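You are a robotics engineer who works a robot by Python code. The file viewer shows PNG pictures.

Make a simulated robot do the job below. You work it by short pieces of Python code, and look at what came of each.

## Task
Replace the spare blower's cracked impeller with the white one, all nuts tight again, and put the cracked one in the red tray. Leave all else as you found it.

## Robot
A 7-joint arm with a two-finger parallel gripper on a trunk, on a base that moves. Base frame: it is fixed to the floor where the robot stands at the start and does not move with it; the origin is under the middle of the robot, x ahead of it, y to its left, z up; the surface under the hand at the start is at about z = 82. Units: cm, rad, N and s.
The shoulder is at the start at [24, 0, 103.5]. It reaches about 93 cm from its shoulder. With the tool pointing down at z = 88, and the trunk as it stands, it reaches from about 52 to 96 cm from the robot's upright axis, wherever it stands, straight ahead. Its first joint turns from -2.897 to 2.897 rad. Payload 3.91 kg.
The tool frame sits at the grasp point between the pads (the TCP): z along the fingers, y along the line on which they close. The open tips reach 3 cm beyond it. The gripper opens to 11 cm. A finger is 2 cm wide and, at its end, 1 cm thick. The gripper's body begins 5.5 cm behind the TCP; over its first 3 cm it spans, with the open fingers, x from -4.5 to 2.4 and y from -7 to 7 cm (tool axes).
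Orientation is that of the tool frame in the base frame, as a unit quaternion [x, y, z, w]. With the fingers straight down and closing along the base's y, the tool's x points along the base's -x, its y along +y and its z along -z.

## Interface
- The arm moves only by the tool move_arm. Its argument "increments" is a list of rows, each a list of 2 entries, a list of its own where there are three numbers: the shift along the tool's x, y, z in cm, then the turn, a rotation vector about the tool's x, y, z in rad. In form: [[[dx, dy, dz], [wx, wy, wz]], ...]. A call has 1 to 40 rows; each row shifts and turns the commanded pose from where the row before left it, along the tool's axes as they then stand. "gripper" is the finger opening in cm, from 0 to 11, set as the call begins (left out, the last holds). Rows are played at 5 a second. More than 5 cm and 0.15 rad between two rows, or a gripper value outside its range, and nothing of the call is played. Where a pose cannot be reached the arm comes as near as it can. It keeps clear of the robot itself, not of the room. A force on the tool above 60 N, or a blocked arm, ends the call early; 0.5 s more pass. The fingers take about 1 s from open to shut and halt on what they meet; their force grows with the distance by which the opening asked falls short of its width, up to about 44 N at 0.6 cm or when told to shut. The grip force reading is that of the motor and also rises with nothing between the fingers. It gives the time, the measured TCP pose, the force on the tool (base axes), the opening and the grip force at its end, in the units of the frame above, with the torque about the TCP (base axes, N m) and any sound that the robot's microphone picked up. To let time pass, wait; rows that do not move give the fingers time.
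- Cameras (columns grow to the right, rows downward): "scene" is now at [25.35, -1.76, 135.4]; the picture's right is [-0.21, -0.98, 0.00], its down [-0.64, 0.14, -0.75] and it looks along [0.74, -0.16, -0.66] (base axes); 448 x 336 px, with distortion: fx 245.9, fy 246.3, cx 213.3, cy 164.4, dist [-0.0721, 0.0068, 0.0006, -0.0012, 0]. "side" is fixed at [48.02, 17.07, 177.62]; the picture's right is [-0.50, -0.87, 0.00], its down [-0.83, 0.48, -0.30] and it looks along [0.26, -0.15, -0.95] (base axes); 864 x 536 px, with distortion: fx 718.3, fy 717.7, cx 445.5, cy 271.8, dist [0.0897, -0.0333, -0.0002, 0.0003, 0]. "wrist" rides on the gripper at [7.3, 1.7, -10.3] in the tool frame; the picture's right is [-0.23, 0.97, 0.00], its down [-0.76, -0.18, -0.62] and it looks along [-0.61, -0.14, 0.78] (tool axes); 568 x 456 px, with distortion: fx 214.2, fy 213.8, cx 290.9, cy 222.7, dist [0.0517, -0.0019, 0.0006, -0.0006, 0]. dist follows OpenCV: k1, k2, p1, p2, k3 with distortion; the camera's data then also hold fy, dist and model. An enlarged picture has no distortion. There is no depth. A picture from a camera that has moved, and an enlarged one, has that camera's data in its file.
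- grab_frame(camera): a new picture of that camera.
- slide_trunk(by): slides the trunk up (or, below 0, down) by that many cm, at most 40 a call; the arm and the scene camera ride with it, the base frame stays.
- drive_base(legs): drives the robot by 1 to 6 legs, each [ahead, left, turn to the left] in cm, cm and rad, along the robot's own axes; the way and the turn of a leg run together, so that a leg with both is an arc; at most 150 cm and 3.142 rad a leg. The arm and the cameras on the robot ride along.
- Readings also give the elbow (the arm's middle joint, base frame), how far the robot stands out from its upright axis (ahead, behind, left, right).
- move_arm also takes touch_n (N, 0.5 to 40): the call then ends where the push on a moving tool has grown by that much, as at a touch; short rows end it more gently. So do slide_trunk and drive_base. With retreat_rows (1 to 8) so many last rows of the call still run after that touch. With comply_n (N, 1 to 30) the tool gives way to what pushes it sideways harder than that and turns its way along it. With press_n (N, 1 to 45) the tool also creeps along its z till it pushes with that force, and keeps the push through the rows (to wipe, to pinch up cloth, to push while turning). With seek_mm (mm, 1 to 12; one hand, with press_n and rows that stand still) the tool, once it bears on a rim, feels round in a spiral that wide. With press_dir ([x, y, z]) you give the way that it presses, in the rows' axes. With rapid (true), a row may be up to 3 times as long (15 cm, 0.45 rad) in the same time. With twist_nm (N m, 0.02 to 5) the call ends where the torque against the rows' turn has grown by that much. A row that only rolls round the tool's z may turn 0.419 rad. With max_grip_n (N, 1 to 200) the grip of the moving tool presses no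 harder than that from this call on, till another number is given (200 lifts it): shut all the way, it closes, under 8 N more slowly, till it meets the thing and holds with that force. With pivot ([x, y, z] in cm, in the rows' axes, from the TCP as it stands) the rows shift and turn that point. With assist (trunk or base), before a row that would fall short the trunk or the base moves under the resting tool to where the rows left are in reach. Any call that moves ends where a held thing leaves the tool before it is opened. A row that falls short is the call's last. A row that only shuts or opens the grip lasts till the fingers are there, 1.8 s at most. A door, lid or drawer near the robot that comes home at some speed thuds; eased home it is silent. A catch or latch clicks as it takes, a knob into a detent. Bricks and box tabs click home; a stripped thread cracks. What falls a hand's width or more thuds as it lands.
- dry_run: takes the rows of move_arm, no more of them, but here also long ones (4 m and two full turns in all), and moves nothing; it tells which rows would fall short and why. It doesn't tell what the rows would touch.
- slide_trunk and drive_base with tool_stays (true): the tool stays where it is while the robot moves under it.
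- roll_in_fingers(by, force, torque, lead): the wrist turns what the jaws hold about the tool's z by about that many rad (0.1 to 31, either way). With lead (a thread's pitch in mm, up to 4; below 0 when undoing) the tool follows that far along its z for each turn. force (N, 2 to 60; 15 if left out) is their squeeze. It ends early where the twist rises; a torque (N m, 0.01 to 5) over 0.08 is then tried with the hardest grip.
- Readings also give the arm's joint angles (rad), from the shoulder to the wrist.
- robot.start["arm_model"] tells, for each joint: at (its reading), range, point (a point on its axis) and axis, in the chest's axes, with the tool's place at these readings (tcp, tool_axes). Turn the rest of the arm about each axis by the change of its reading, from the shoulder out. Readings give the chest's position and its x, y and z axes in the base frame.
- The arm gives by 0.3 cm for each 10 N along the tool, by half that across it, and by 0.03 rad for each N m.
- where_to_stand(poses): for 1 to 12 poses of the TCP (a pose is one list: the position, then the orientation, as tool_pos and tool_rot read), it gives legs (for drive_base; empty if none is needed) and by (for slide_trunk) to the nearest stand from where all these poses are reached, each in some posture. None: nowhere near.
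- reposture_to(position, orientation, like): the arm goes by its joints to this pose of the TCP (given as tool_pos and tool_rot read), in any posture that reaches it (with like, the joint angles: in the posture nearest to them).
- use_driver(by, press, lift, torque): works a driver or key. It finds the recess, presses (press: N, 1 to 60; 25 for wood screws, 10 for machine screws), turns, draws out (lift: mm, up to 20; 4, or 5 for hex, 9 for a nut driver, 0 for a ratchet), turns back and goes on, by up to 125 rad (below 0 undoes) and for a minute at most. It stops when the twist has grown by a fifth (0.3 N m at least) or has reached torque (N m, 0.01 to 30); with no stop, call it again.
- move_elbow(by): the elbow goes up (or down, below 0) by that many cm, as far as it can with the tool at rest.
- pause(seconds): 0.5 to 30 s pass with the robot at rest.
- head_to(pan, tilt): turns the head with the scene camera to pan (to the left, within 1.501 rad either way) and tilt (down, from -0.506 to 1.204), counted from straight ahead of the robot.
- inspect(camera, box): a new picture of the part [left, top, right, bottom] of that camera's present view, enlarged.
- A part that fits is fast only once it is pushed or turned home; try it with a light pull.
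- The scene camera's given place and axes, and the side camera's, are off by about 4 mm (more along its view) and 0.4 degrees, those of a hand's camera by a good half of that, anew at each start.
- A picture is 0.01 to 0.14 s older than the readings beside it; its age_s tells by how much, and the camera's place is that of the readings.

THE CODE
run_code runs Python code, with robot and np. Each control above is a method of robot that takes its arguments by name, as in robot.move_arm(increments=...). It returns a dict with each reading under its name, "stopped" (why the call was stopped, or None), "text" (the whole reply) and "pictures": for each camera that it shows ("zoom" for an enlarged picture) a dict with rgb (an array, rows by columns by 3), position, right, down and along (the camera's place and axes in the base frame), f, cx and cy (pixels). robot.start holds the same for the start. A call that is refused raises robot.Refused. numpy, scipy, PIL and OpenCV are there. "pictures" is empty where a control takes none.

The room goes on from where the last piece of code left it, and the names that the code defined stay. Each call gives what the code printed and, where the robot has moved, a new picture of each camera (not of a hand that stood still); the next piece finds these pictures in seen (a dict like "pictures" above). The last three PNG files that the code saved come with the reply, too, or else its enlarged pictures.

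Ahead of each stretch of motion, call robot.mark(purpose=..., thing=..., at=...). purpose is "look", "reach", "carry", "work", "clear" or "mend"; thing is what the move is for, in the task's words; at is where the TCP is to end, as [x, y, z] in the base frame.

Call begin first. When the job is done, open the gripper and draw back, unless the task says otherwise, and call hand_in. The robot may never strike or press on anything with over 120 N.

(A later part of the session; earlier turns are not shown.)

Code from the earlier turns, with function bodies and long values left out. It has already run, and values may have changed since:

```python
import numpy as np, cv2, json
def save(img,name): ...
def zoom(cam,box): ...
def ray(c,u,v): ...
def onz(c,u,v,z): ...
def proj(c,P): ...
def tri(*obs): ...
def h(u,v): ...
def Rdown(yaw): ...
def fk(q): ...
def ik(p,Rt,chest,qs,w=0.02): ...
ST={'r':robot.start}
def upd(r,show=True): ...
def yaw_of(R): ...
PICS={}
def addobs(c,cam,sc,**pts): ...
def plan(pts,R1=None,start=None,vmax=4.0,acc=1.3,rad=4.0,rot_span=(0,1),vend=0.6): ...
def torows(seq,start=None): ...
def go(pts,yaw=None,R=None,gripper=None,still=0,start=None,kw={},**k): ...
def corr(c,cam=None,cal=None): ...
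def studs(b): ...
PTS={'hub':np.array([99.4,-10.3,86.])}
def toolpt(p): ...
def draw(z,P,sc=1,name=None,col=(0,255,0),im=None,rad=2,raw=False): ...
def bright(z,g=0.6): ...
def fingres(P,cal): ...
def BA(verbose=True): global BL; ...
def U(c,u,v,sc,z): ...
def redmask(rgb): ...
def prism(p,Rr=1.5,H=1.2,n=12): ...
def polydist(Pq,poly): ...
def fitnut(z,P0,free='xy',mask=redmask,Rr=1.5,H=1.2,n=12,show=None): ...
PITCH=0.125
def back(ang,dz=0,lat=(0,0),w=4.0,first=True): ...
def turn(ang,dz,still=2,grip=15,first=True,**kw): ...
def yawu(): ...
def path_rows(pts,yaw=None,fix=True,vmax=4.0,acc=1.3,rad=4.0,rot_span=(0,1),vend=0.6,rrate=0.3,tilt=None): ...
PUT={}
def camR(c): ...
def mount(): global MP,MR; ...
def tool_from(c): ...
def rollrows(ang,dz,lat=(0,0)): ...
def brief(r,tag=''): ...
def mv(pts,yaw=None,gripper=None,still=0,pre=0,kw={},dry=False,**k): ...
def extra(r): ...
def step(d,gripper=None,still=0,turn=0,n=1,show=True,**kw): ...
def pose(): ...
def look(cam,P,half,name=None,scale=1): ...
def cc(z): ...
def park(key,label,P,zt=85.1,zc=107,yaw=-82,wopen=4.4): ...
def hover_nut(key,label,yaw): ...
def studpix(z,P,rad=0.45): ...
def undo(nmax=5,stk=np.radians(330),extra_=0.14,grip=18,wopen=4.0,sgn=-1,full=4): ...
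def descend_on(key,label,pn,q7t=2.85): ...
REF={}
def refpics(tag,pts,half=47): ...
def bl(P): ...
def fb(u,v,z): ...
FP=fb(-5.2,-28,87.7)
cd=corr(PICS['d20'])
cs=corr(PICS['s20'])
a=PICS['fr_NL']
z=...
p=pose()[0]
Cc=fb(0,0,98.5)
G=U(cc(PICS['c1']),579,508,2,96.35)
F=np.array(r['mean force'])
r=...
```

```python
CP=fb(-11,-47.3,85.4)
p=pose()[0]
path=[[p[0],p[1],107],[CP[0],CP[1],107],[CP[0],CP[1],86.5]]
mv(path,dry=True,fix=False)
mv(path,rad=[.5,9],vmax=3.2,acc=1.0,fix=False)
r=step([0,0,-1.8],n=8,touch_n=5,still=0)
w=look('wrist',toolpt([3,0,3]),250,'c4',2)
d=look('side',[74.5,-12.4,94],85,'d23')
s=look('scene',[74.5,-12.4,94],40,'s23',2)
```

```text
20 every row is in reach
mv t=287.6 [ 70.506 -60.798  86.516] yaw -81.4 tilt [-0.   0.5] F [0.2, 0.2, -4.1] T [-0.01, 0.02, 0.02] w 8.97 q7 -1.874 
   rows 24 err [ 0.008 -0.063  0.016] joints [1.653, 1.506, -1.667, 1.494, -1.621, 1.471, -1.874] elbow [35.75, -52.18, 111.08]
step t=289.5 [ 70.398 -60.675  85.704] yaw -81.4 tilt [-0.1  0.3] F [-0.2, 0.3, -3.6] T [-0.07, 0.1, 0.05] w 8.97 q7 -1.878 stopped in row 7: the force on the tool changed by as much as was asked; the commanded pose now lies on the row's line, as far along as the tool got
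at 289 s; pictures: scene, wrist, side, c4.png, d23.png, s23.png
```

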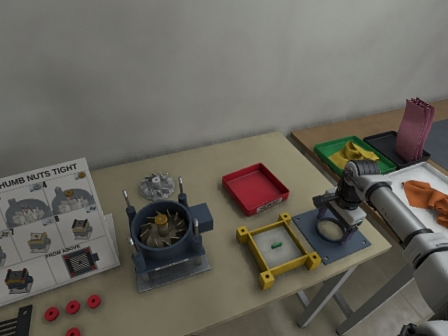

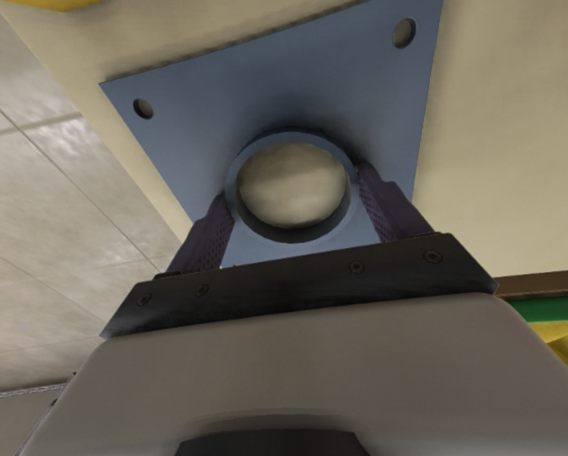

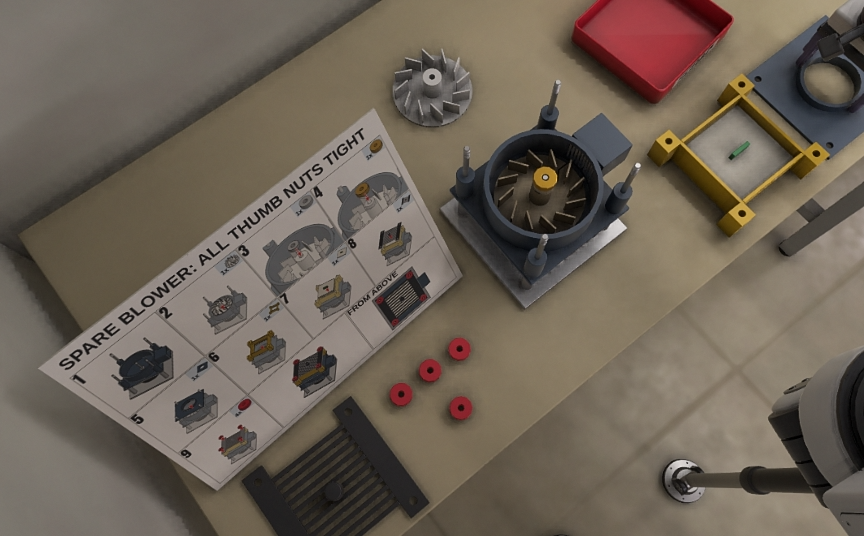

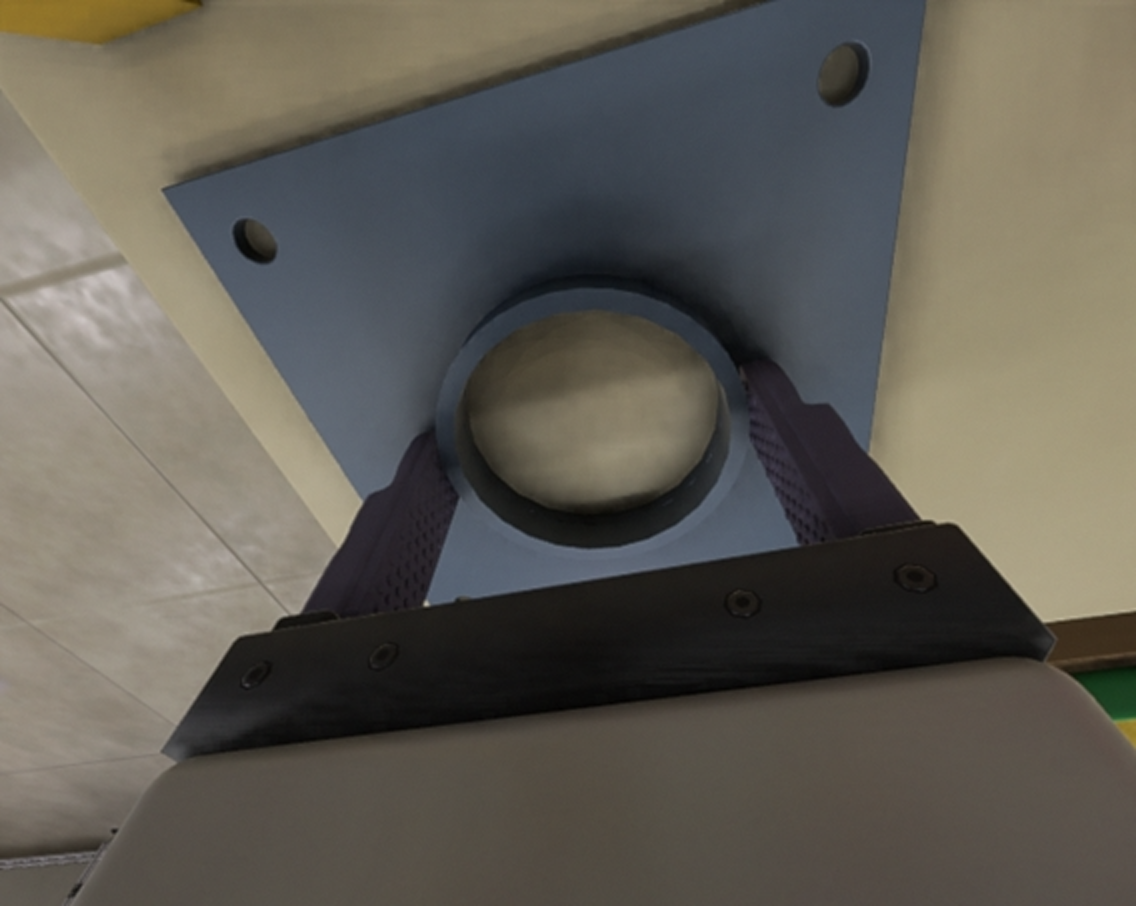

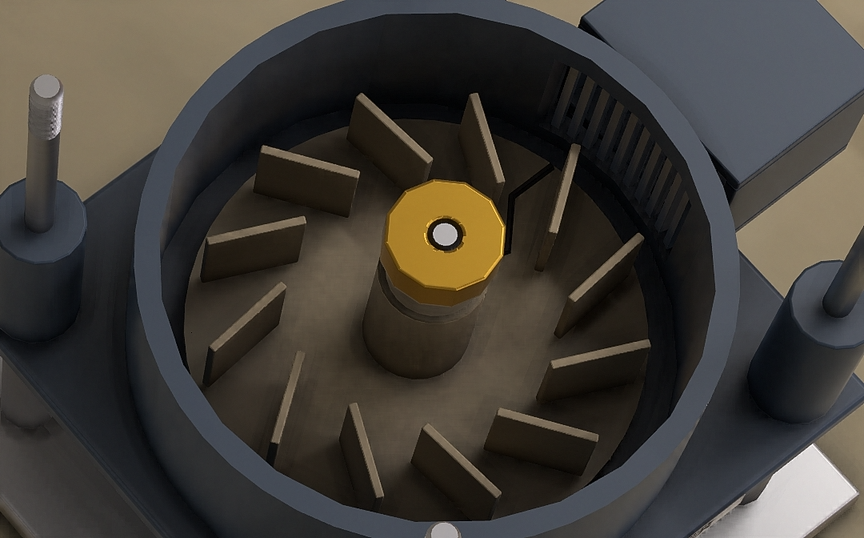

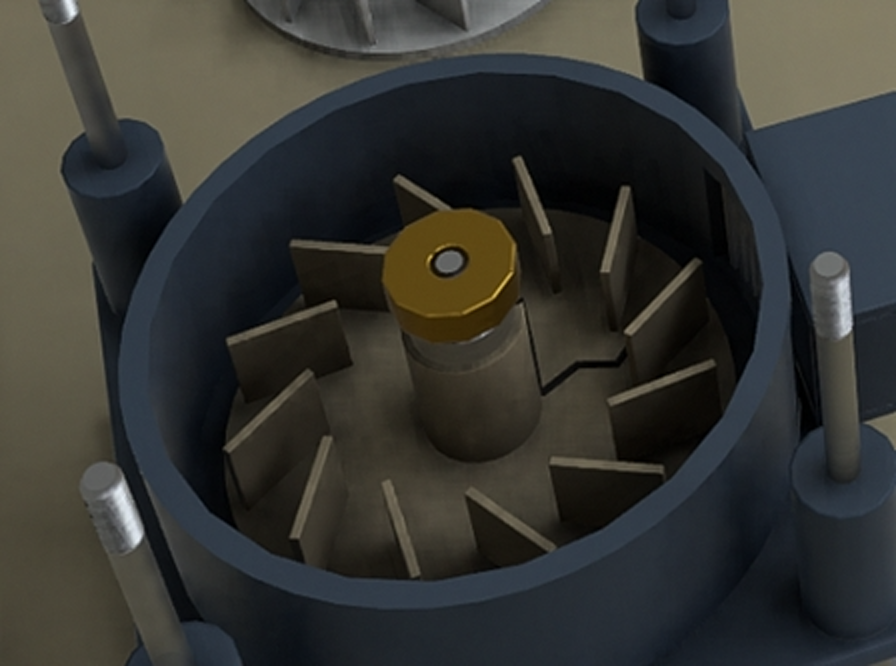

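```python
cd=corr(PICS['d23']);cs=corr(PICS['s23'])
for n,a,b in (('blade',(262,146),(291,241)),('blade in',(304,218),(336,303)),('shaft',(445,234),(449,262))):
    P,e=tri((cd,*a),(cs,*h(*b)));print(n,bl(P),np.hypot(*bl(P)[:2]),e)
step([0,0,-.15])
step([0,0,0],gripper=10.6)
PUT['cover']=(pose()[0].copy(),yawu())
robot.mark(purpose='clear',thing='cover of the blower',at=[CP[0],CP[1],92])
step([0,0,2.4],n=2)
B=fb(0,0,96.35);p=pose()[0]
robot.mark(purpose='reach',thing='brass thumb nut on the shaft',at=[B[0],B[1],98.1])
mv([[p[0],p[1],107],[B[0],B[1],107.5],[B[0],B[1],101]],yaw=-262,rad=[7,4],gripper=4.4,vend=1.0,rot_span=(0.03,1))
w=look('wrist',B-[0,0,1],60,'b1',1.5)
```

```text
blade [ 4.131  2.516 94.939] 4.836702417933479 [1.27, 1.27]
blade in [ 2.695  2.112 93.576] 3.4237130229446304 [0.86, 0.86]
shaft [ 0.024 -0.001 96.302] 0.024165349328128548 [0.02, 0.02]
step t=289.8 [ 70.399 -60.683  85.703] yaw -81.4 tilt [-0.1  0.3] F [-0.2, 0.6, -0.6] T [-0.25, 0.2, -0.01] w 8.97 q7 -1.878 
step t=290.6 [ 70.399 -60.678  85.692] yaw -81.4 tilt [-0.1  0.3] F [0.37, 0.22, 1.38] T [-0.05, 0.11, -0.02] w 10.54 q7 -1.878 
step t=291.4 [ 70.304 -60.852  87.903] yaw -81.4 tilt [-0.1  0.4] F [0.3, 0.9, -0.1] T [0.01, -0.02, 0.01] w 10.54 q7 -1.874 
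mv t=296.7 [ 75.011 -12.222 100.707] yaw -262.0 tilt [ 0.1 -0.4] F [-0.6, -0.3, -0.5] T [-0.01, -0.07, -0.02] w 4.37 q7 2.545 
   rows 25 err [ 0.453  0.121 -0.293] joints [1.012, 1.915, -1.538, 2.143, -1.269, 1.421, 2.545] elbow [56.13, -42.97, 125.85]
at 297 s; pictures: scene, wrist, side, b1.png
```

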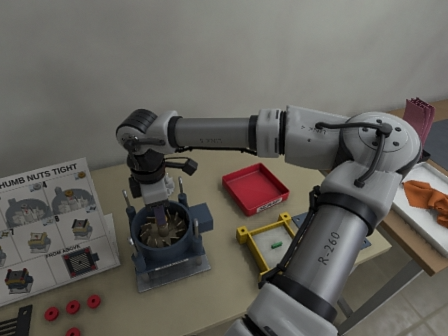

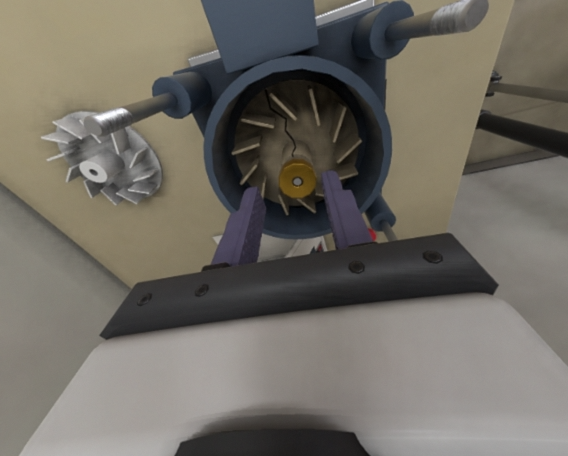

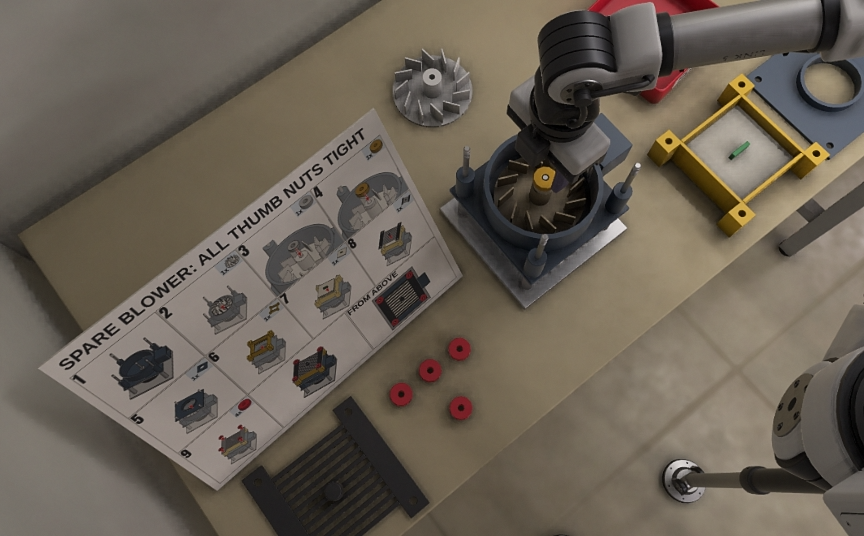

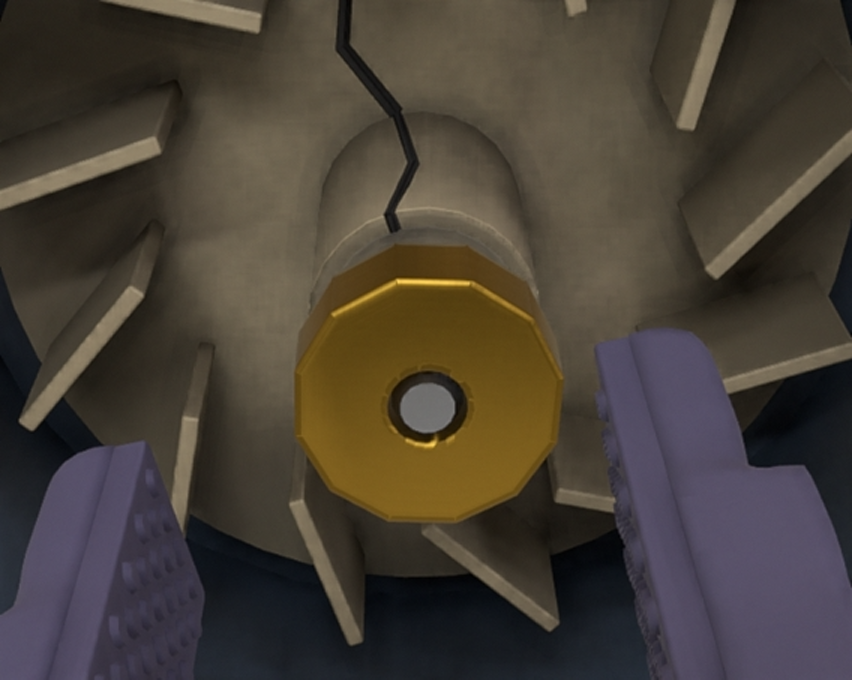

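```python
w=PICS['b1'];G=U(cc(w),427.5,408,1.5,96.33);print(G,bl(G));addobs(w,'wrist',1.5,shaft=(427.5,408))
y=yawu()-np.degrees(2.85-ST['r']['joint angles'][6])
mv([[G[0],G[1],99.8],[G[0],G[1],98.12]],yaw=y,vmax=1.0,rad=.4)
w=look('wrist',B-[0,0,1],60,'b2',1.5)
uv,dia=studpix(w,fb(0,0,96.33));G=onz(cc(w),*uv,96.33);d=(G-pose()[0])[:2];print(uv*1.5,dia,d)
robot.mark(purpose='work',thing='brass thumb nut: undo',at=[B[0],B[1],98.8])
if not(.45<dia<.75): d=(B-pose()[0])[:2]
step([d[0],d[1],0],gripper=3.5)
step([0,0,0],gripper=0,max_grip_n=25)
for k in range(2):
    r=step([0,0,0],turn=-0.04,still=1)
w=look('wrist',B-[0,0,1],60,'b3',1.5)
```

```text
[ 74.552 -12.274  96.33 ] [ 0.004  0.069 96.33 ]
mv t=297.8 [ 74.507 -12.281  98.158] yaw -279.6 tilt [-0.   0.1] F [0.2, -0.3, -0.3] T [0.02, -0.01, 0.02] w 4.37 q7 2.862 
   rows 3 err [-0.045 -0.007  0.038] joints [1.012, 1.909, -1.604, 2.173, -1.302, 1.353, 2.862] elbow [56.34, -43.03, 125.44]
[425.017 409.895] 0.5390481164740467 [ 0.089 -0.072]
step t=298.5 [ 74.616 -12.294  98.161] yaw -279.5 tilt [-0.1  0.2] F [0.3, 0.3, -0.8] T [0.03, -0.02, 0.04] w 3.58 q7 2.859 
step t=299.4 [ 74.637 -12.295  98.162] yaw -279.5 tilt [-0.1  0.2] F [0.11, 0.09, 0.17] T [0.05, 0.0, -0.03] w 2.79 q7 2.861 
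step t=300.1 [ 74.586 -12.249  98.137] yaw -277.4 tilt [-0.2  0.3] F [1.2, 2.9, 0.7] T [0.02, 0.0, -0.07] w 2.78 q7 2.819 
step t=300.9 [ 74.612 -12.365  98.172] yaw -275.3 tilt [-0.1  0.5] F [-0.2, 1.4, -1.1] T [0.03, -0.01, -0.06] w 2.78 q7 2.786
at 301 s; pictures: scene, wrist, side, b2.png, b3.png
```

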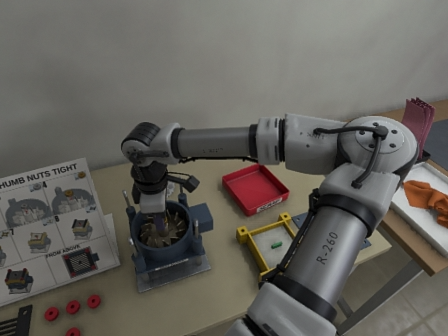

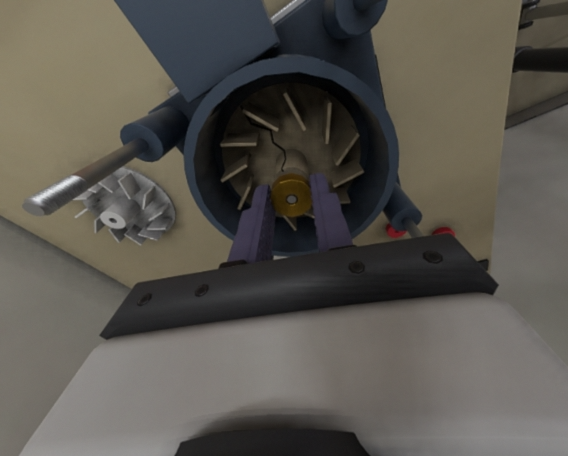

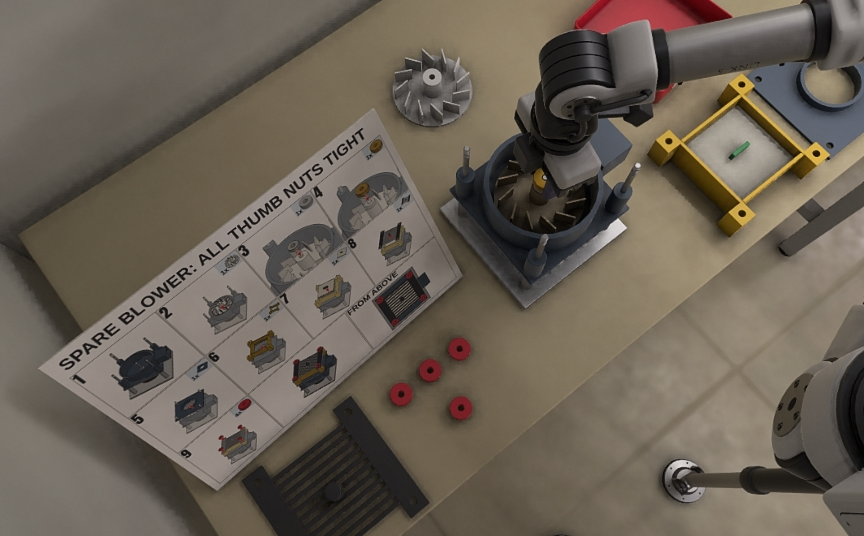

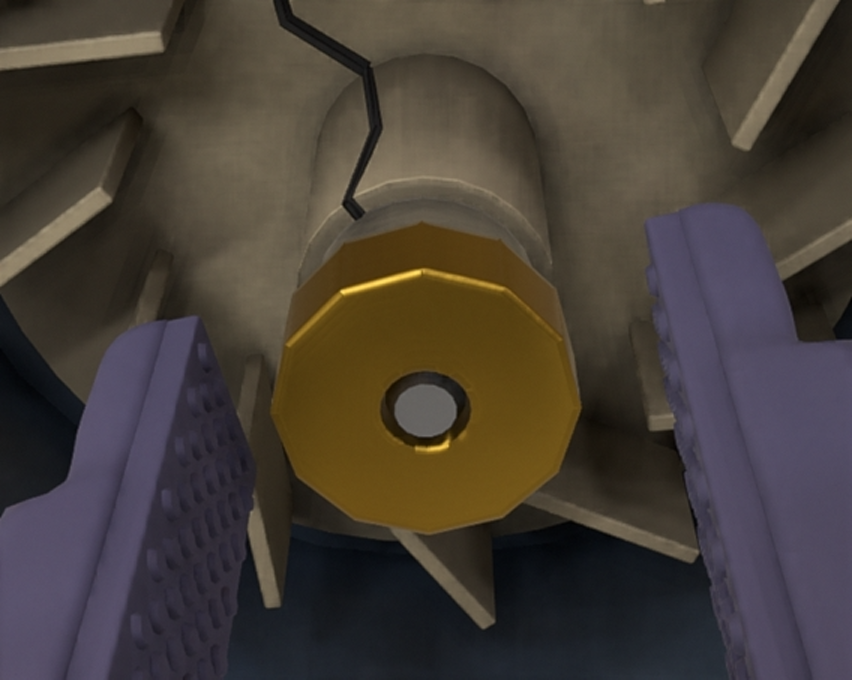

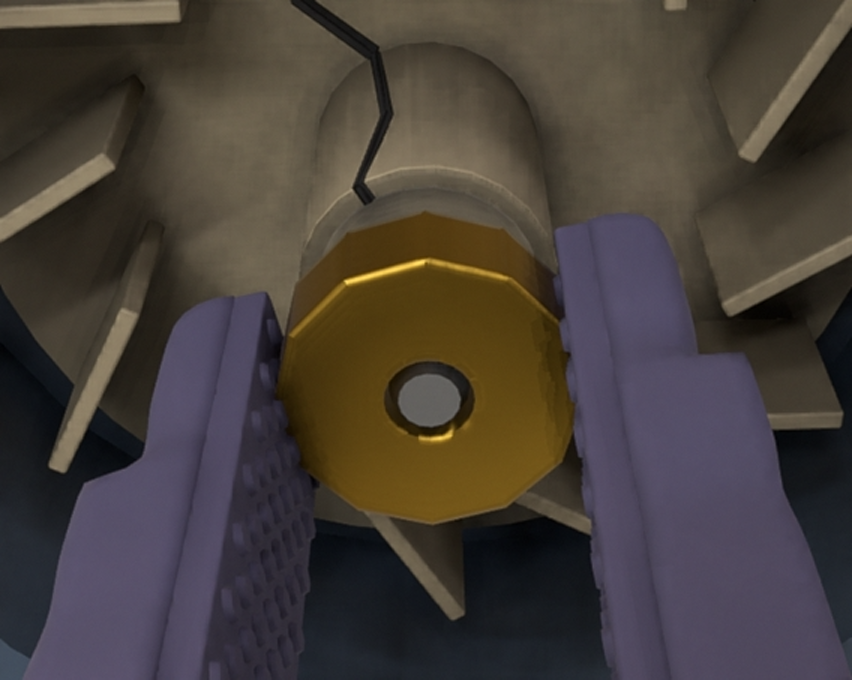

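```python
a=np.radians(325)
r=turn(-a,-(PITCH*a/2/np.pi+.14),grip=18,first=False,twist_nm=0.3);extra(r)
if not r['stopped']:
    F=np.array(r['mean force']);lat=np.clip(F[:2]*0.012,-.1,.1) if np.hypot(*F[:2])>2 else (0,0)
    back(np.radians(330),.14,lat=lat)
    def undo(nmax=5,stk=np.radians(330),extra_=0.14,grip=18,wopen=4.0,sgn=-1,full=4,k0=0):
        a=stk
        for k in range(k0,nmax):
            r=turn(sgn*a,-(PITCH*a/2/np.pi+extra_),grip=grip);extra(r)
            F=np.array(r['mean force'])
            if r['stopped']:return 'stopped'
            if k>=1 and np.linalg.norm(F)<1.0 : print('free after',k+1);return 'free'
            if k<nmax-1:
                lat=np.clip(F[:2]*0.012,-.1,.1) if np.hypot(*F[:2])>2 else (0,0)
                if k+1>=full:a=np.radians(180)
                back(-sgn*a,extra_,lat=lat,w=wopen)
        return 'still on'
    print(undo(k0=1))
w=look('wrist',B-[0,0,1],60,'b4',1.5)
```

```text
TURN t=304.4 [ 74.52  -12.435  98.278] yaw 49.8 tilt [-0.3 -0. ] F [-2.11, -0.21, -5.27] T [-0.03, -0.05, 0.0] w 2.73 q7 -2.829 
 back t=309.9 [ 74.49  -12.399  98.347] yaw -280.1 tilt [-0.   0.4] F [-0.4, 0.2, 0.7] T [-0.04, -0.01, 0.0] w 4.04 q7 2.875 
 TURN t=314.9 [ 74.567 -12.465  98.479] yaw 50.0 tilt [-0.2  0.1] F [-0.38, 0.07, -5.71] T [0.01, -0.02, 0.04] w 2.89 q7 -2.833 
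 back t=319.4 [ 74.549 -12.373  98.541] yaw -280.3 tilt [0.1 0.1] F [-0.4, -0.9, 0.8] T [0.01, -0.01, -0.03] w 3.99 q7 2.862 
 TURN t=324.2 [ 74.521 -12.44   98.622] yaw 50.2 tilt [-0.1 -0. ] F [0.2, -0.38, -5.4] T [0.03, -0.05, -0.04] w 2.93 q7 -2.834 
 back t=328.9 [ 74.608 -12.468  98.63 ] yaw -279.9 tilt [0.1 0.2] F [-0.2, 0.1, 0.2] T [-0.02, 0.0, 0.01] w 4.02 q7 2.854 
 TURN t=333.9 [ 74.638 -12.393  98.985] yaw 50.0 tilt [-0.3  0.1] F [0.3, -0.05, -0.72] T [-0.01, -0.02, 0.03] w 2.74 q7 -2.827 
free after 4
free
at 334 s; pictures: scene, wrist, side, b4.png
```

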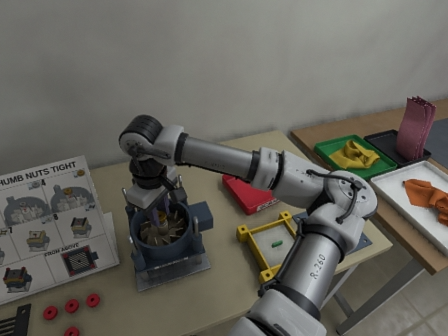

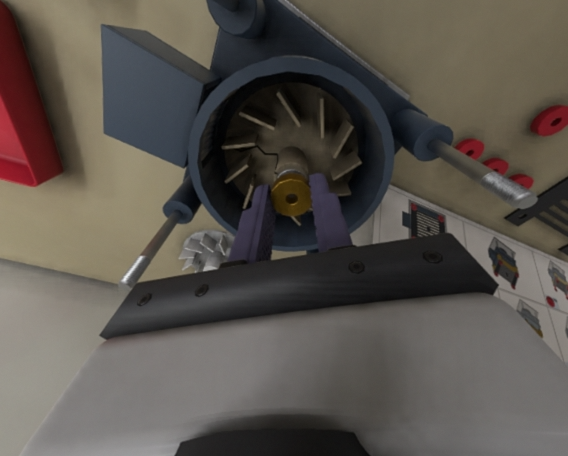

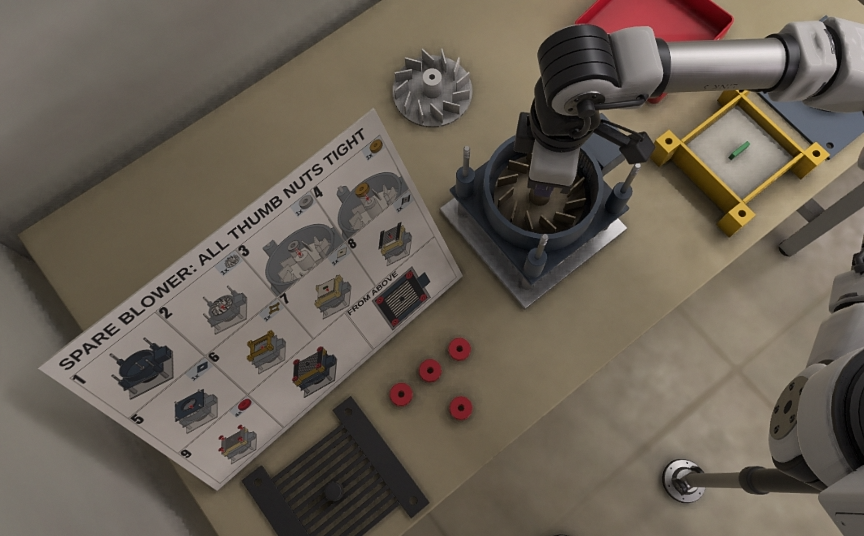

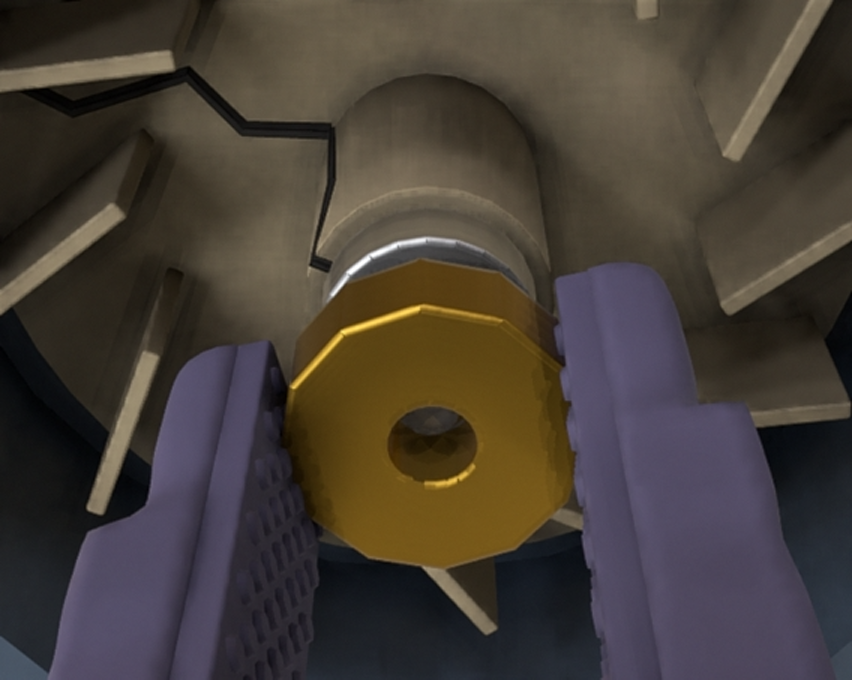

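```python
def park(key,label,P,zt=85.1,zc=107,yaw=-82,wopen=4.4,r0=1.3,span=(0.06,.95)):
    robot.mark(purpose='carry',thing=label,at=[P[0],P[1],zt])
    p=pose()[0]
    path=[[p[0],p[1],zc+.5],[P[0],P[1],zc],[P[0],P[1],zt+.8]]
    r=mv(path,yaw=yaw,rad=[r0,8],rot_span=span)
    r=step([0,0,-1.4],n=6,touch_n=2.5)
    w=look('wrist',toolpt([0,0,2.5]),70,'put_'+key,1.5)
    PUT[key]=(pose()[0].copy(),yawu())
    robot.mark(purpose='clear',thing=label,at=[P[0],P[1],92])
    step([0,0,0],gripper=wopen)
park('brass','brass thumb nut',[55.9,15.0],zt=85.2,r0=3,span=(0.1,.97))
d=look('side',fb(0,0,95),72,'d24');s=look('scene',fb(0,0,95),37,'s24',2)
p=pose()[0]
robot.mark(purpose='reach',thing='washer on the shaft',at=[B[0],B[1],97.4])
mv([[p[0],p[1],108],[B[0],B[1],108],[B[0],B[1],100.5]],yaw=-81.7,rad=[7,3.5],gripper=3.8)
w=look('wrist',fb(0,0,95),50,'wa1',1.5)
d=look('side',fb(0,0,95),72,'d25');s=look('scene',fb(0,0,95),37,'s25',2)
```

```text
mv t=338.5 [55.698 15.07  85.844] yaw -82.0 tilt [ 0.  -0.2] F [0.4, 0.5, -1.3] T [0.0, -0.02, 0.04] w 2.74 q7 0.428 
   rows 21 err [-0.202  0.07  -0.156] joints [0.077, 1.742, -1.876, 2.232, -1.621, 1.23, 0.428] elbow [71.19, -15.28, 118.61]
step t=340.0 [55.855 15.171 85.282] yaw -81.9 tilt [ 0.1 -0.2] F [-0.1, -0.6, 0.6] T [0.02, -0.01, 0.03] w 2.74 q7 0.429 stopped in row 5: the force on the tool changed by as much as was asked; the commanded pose now lies on the row's line, as far along as the tool got
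step t=340.7 [55.855 15.171 85.287] yaw -81.9 tilt [ 0.1 -0.2] F [-0.1, 0.16, 0.02] T [-0.01, -0.02, 0.0] w 4.44 q7 0.429 
mv t=344.8 [ 74.252 -12.477 100.361] yaw -81.5 tilt [-0.   0.3] F [0.0, -0.1, 0.7] T [-0.01, 0.0, -0.02] w 3.77 q7 -0.545 
   rows 18 err [-0.307 -0.134 -0.139] joints [1.005, 1.653, -1.412, 2.166, -1.41, 1.651, -0.545] elbow [57.27, -44.21, 117.09]
at 345 s; pictures: scene, wrist, side, wa1.png, d25.png, s25.png
```

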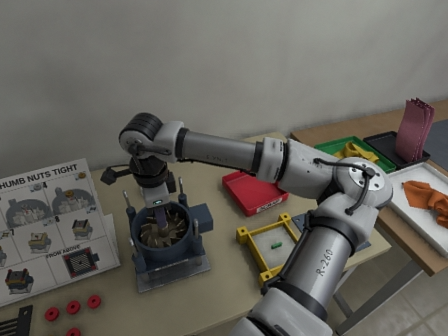

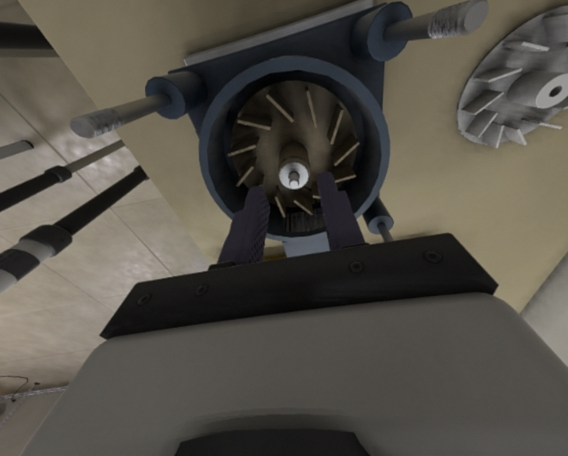

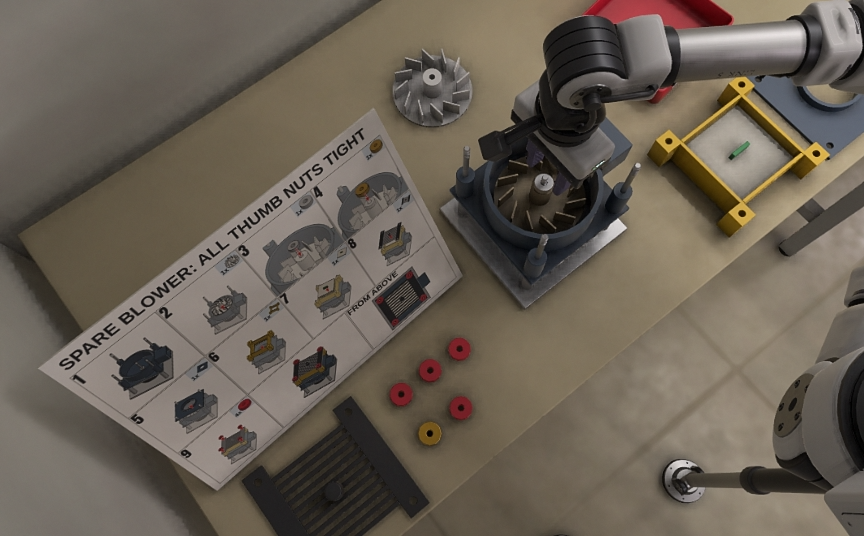

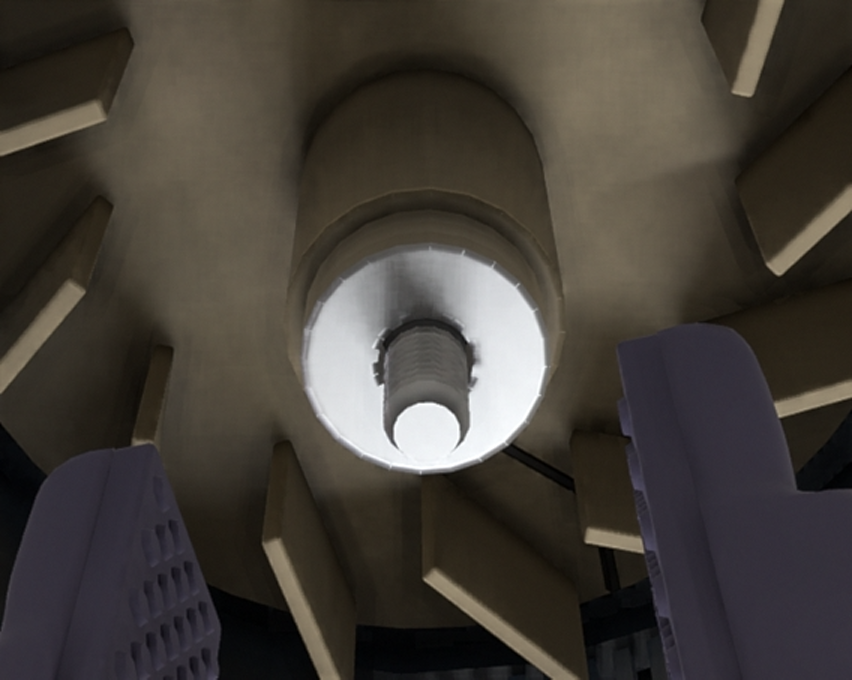

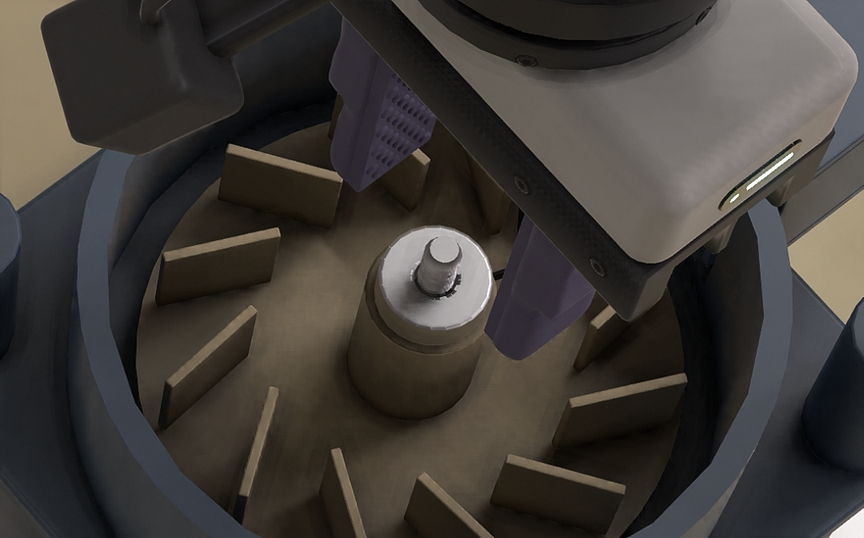

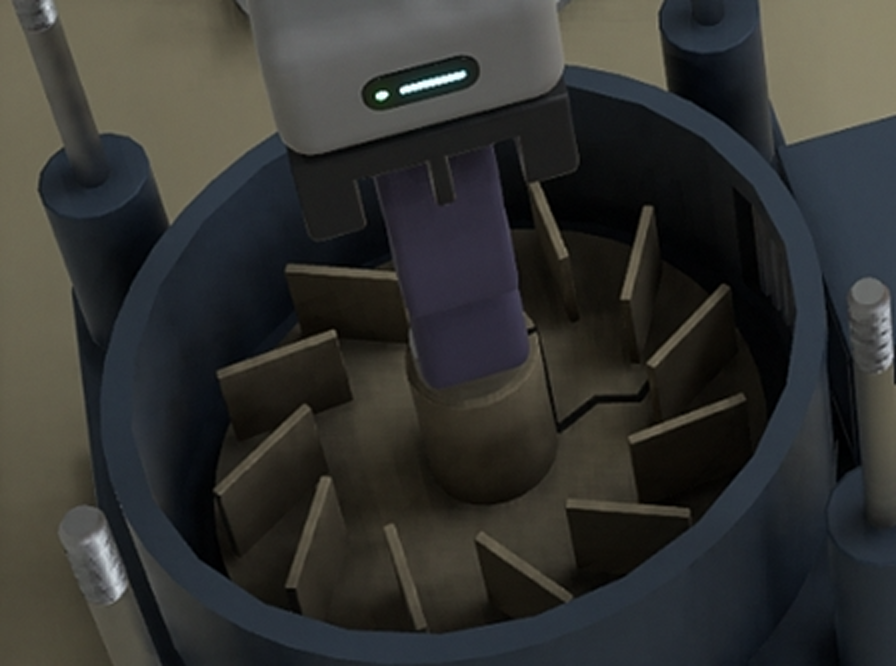

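```python
c=cc(PICS['wa1']);cd=corr(PICS['d25'])
addobs(PICS['wa1'],'wrist',1.5,shaft=(427,431));addobs(PICS['d25'],'side',1,shaft=(445,249))
def q15(u,v):return ((u+.5)/1.5-.5,(v+.5)/1.5-.5)
Gs=U(c,427,431,1.5,96.33);print('shaft',Gs,bl(Gs))
def zaxis(c,uv,C,r=0):
    """height at which the ray comes to radius r from the vertical axis through C, on the camera's side"""
    zz=np.linspace(80,103,2301);o,d=ray(c,*uv);P=o+np.outer((zz-o[2])/d[2],d);rr=np.hypot(*(P[:,:2]-C[:2]).T)
    if r==0:return zz[rr.argmin()],rr.min()
    k=rr.argmin();j=k+np.abs(rr[k:]-r).argmin();return zz[j]
print('washer top',zaxis(c,q15(427,359),Gs),zaxis(cd,(436,278),fb(0,0,0)))
zt=zaxis(c,q15(427,359),Gs)[0]
rw=np.linalg.norm(U(c,303,359,1.5,zt)-U(c,551,359,1.5,zt))/2;print('r washer',rw)
print('washer bottom',zaxis(c,q15(428,210),Gs,rw),'top edge',zaxis(c,q15(428,243),Gs,rw))
rh=np.linalg.norm(U(c,286,320,1.5,94.2)-U(c,565,320,1.5,94.2))/2;print('r hub',rh)
print('hub top',zaxis(c,q15(428,187),Gs,rh),'hub bottom',zaxis(c,q15(428,70),Gs,rh))
for n,a,b in (('blade in',(280,231),(337,333)),('blade out',(160,258),(218,372))):
    pass
cs=corr(PICS['s25'])
for n,a,b in (('b1',(229,145),(286,266)),('b2',(280,229),(334,332)),('b3',(273,388),(328,479)),('b4',(508,456),(568,501))):
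    P,e=tri((cd,*a),(cs,*h(*b)));print(n,bl(P),np.hypot(*bl(P)[:2]),e)
```

```text
shaft [ 74.459 -12.425  96.33 ] [-0.11  -0.066 96.33 ]
washer top (np.float64(94.87), np.float64(0.01667856107626796)) (np.float64(94.93), np.float64(0.01177690730457849))
r washer 1.1894228219147343
washer bottom 94.16 top edge 94.95
r hub 1.3739575918213902
hub top 94.06 hub bottom 90.57
b1 [ 4.092  2.531 94.986] 4.811252299348715 [1.28, 1.28]
b2 [ 2.626  2.128 93.713] 3.3798490916474484 [0.88, 0.88]
b3 [ 1.005  3.209 90.493] 3.363134609096254 [0.56, 0.56]
b4 [-2.605 -0.712 90.809] 2.700197617608053 [0.69, 0.69]
at 345 s; pictures: none, as the robot has not moved
```

```python
G=(Gs+fb(0,0,96.33))/2
mv([[G[0],G[1],99.0],[G[0],G[1],97.32]],vmax=1.0,rad=.4)
w=look('wrist',fb(0,0,95),50,'wa2',1.5)
uv,dia=studpix(w,fb(0,0,96.33));G=onz(cc(w),*uv,96.33);d=(G-pose()[0])[:2];print(uv*1.5,dia,d)
if not(.45<dia<.75): d=(B-pose()[0])[:2]
dz=97.32-pose()[0][2]
step([d[0],d[1],dz*.6],gripper=3.1)
r=step([0,0,0],gripper=0,max_grip_n=15,still=2)
w=look('wrist',fb(0,0,95),50,'wa3',1.5)
REF['washer']=(pose(),yawu())
if r['gripper_width']<2.55:
    robot.mark(purpose='carry',thing='washer',at=[57.3,5,85.2])
    step([0,0,2.8],n=4,touch_n=5)
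    w=look('wrist',fb(0,0,96),50,'wa4',1.5)
```

```text
mv t=345.9 [ 74.609 -12.321  97.197] yaw -81.6 tilt [-0.1 -0.3] F [0.0, 0.7, 0.3] T [0.01, -0.02, 0.0] w 3.77 q7 -0.543 
   rows 4 err [ 0.1    0.063 -0.123] joints [0.997, 1.623, -1.484, 2.168, -1.478, 1.616, -0.543] elbow [57.71, -44.31, 115.76]
[430.005 454.777] 0.5151128323638942 [-0.112  0.   ]
step t=346.5 [ 74.489 -12.291  97.353] yaw -81.6 tilt [-0.1 -0.3] F [0.1, -0.8, 0.0] T [-0.02, 0.0, 0.0] w 3.36 q7 -0.541 
step t=348.1 [ 74.49  -12.292  97.358] yaw -81.6 tilt [-0.1 -0.3] F [-0.1, 0.04, 0.12] T [0.01, -0.02, 0.03] w 2.34 q7 -0.541 
step t=349.6 [ 74.561 -12.407 100.182] yaw -81.6 tilt [-0.1 -0.1] F [-0.5, -0.2, 0.1] T [0.01, 0.01, -0.01] w 2.34 q7 -0.548
at 350 s; pictures: scene, wrist, side, wa2.png, wa3.png, wa4.png
```

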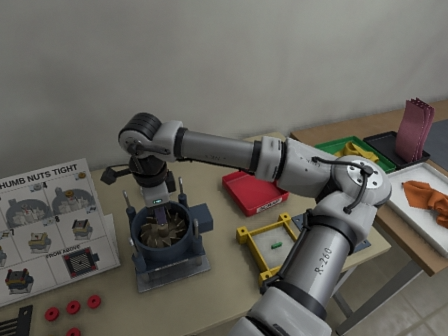

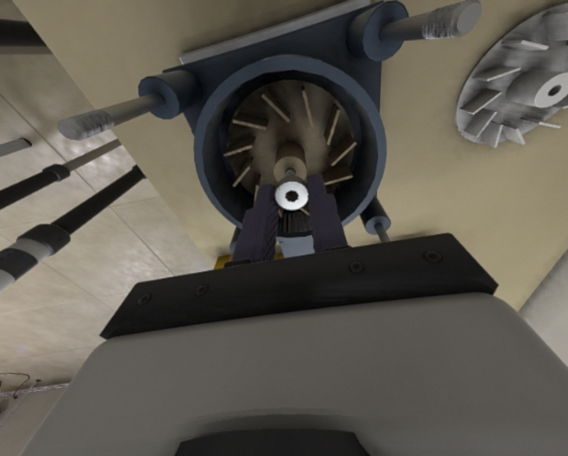

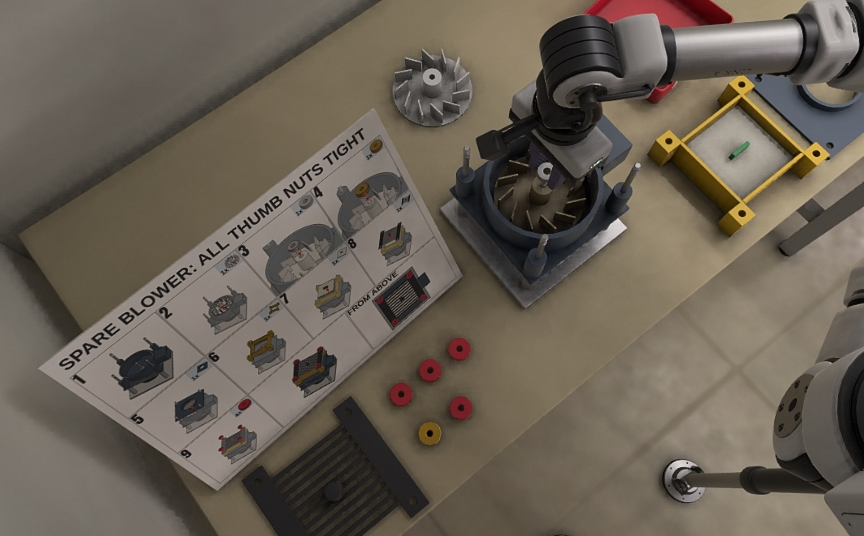

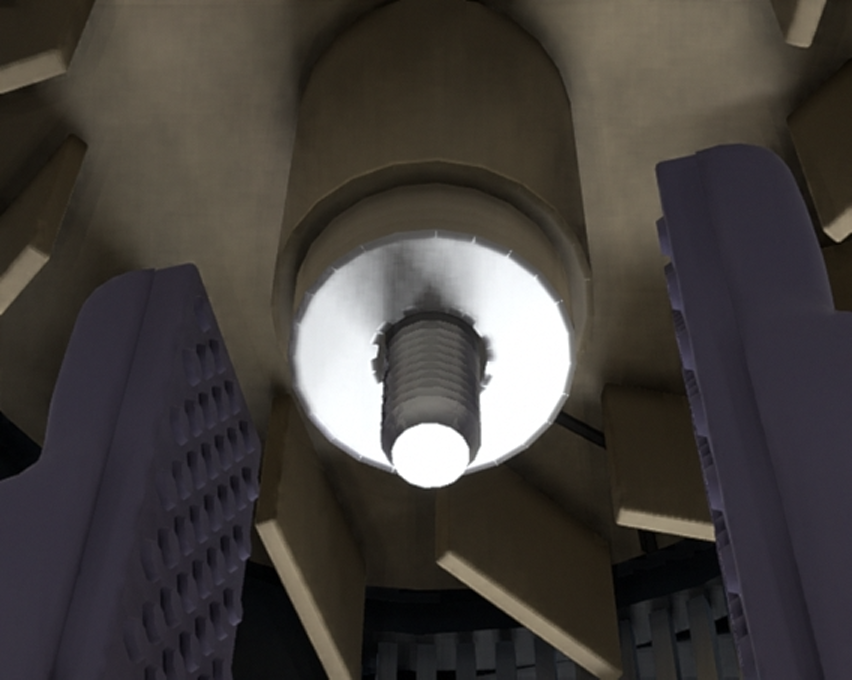

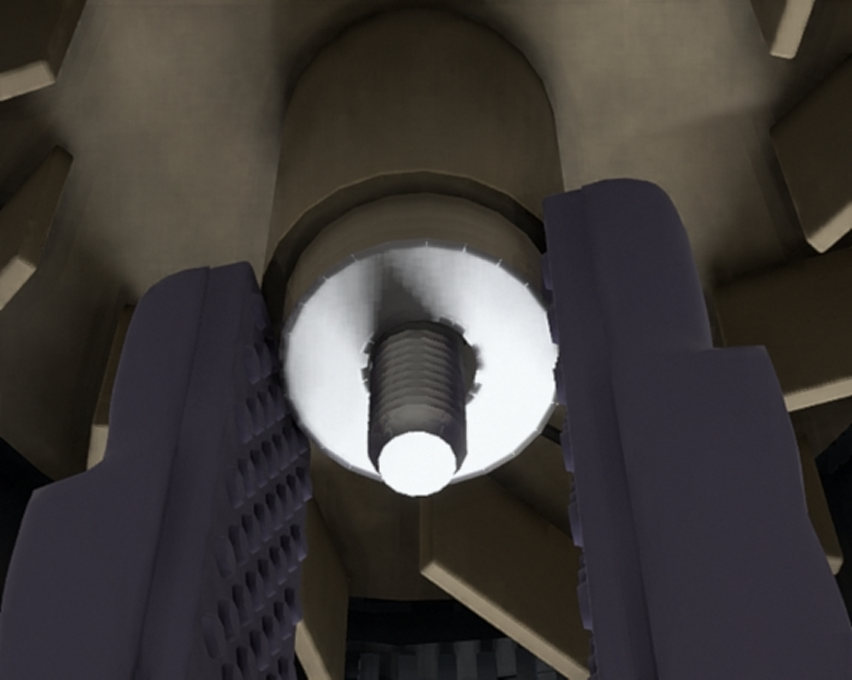

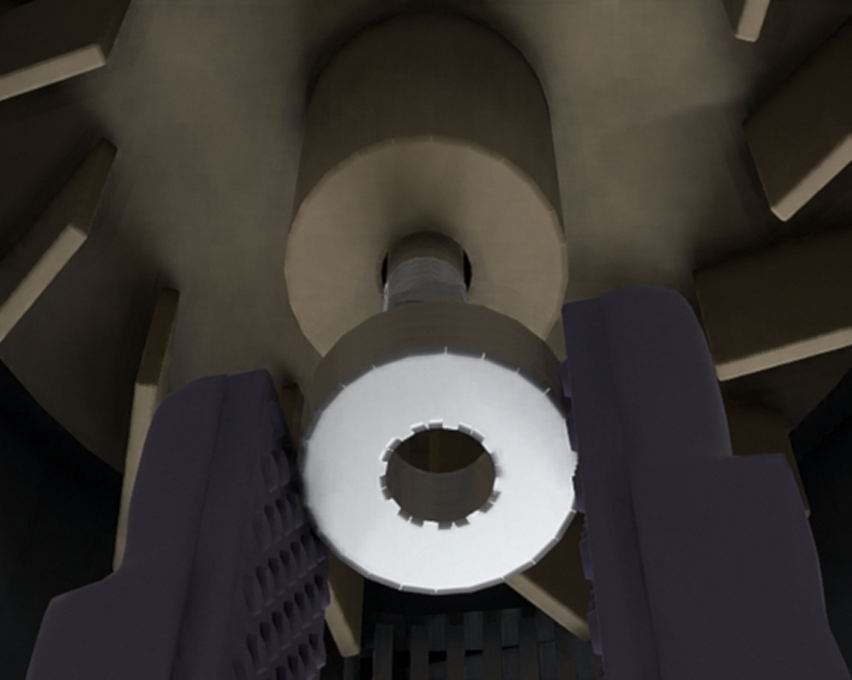

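```python
park('washer','washer',[57.4,4.8],zt=85.2,r0=2.5,yaw=-81.7,wopen=3.8)
d=look('side',[57.4,4.8,82.5],72,'d26')
p=pose()[0]
robot.mark(purpose='reach',thing='cracked impeller',at=[B[0],B[1],95.6])
mv([[p[0],p[1],108],[B[0],B[1],108],[B[0],B[1],99.8]],yaw=-81.7,rad=[7,3.5],gripper=3.9)
w=look('wrist',fb(0,0,95),50,'i1',1.5)
uv,dia=studpix(w,fb(0,0,96.33));G=onz(cc(w),*uv,96.33);print(uv*1.5,dia,G,bl(G))
```

```text
mv t=353.1 [57.385  4.721 85.941] yaw -82.2 tilt [0.2 0.1] F [0.6, -0.1, 0.2] T [-0.02, 0.03, -0.03] w 2.34 q7 0.311 
   rows 15 err [-0.015 -0.079 -0.059] joints [0.428, 1.719, -1.869, 2.449, -1.71, 1.267, 0.311] elbow [69.04, -27.73, 117.86]
step t=354.7 [57.463  4.801 85.122] yaw -82.0 tilt [0.2 0.2] F [-0.4, -0.6, 0.4] T [-0.02, 0.02, 0.01] w 2.34 q7 0.316 stopped in row 5: the force on the tool changed by as much as was asked; the commanded pose now lies on the row's line, as far along as the tool got
step t=355.4 [57.462  4.801 85.122] yaw -82.0 tilt [0.1 0.2] F [0.29, 0.06, -0.14] T [-0.02, 0.0, -0.03] w 3.82 q7 0.316 
mv t=359.0 [ 74.588 -12.172  99.719] yaw -81.4 tilt [-0.2 -0.2] F [-0.6, 0.6, -0.7] T [0.02, 0.01, -0.04] w 3.82 q7 -0.543 
   rows 16 err [ 0.03   0.171 -0.081] joints [0.991, 1.66, -1.428, 2.155, -1.414, 1.646, -0.543] elbow [57.87, -43.77, 117.19]
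[434.848 434.758] 0.538280521915689 [ 74.51  -12.385  96.33 ] [-0.054 -0.035 96.33 ]
at 359 s; pictures: scene, wrist, side, put_washer.png, d26.png, i1.png
```

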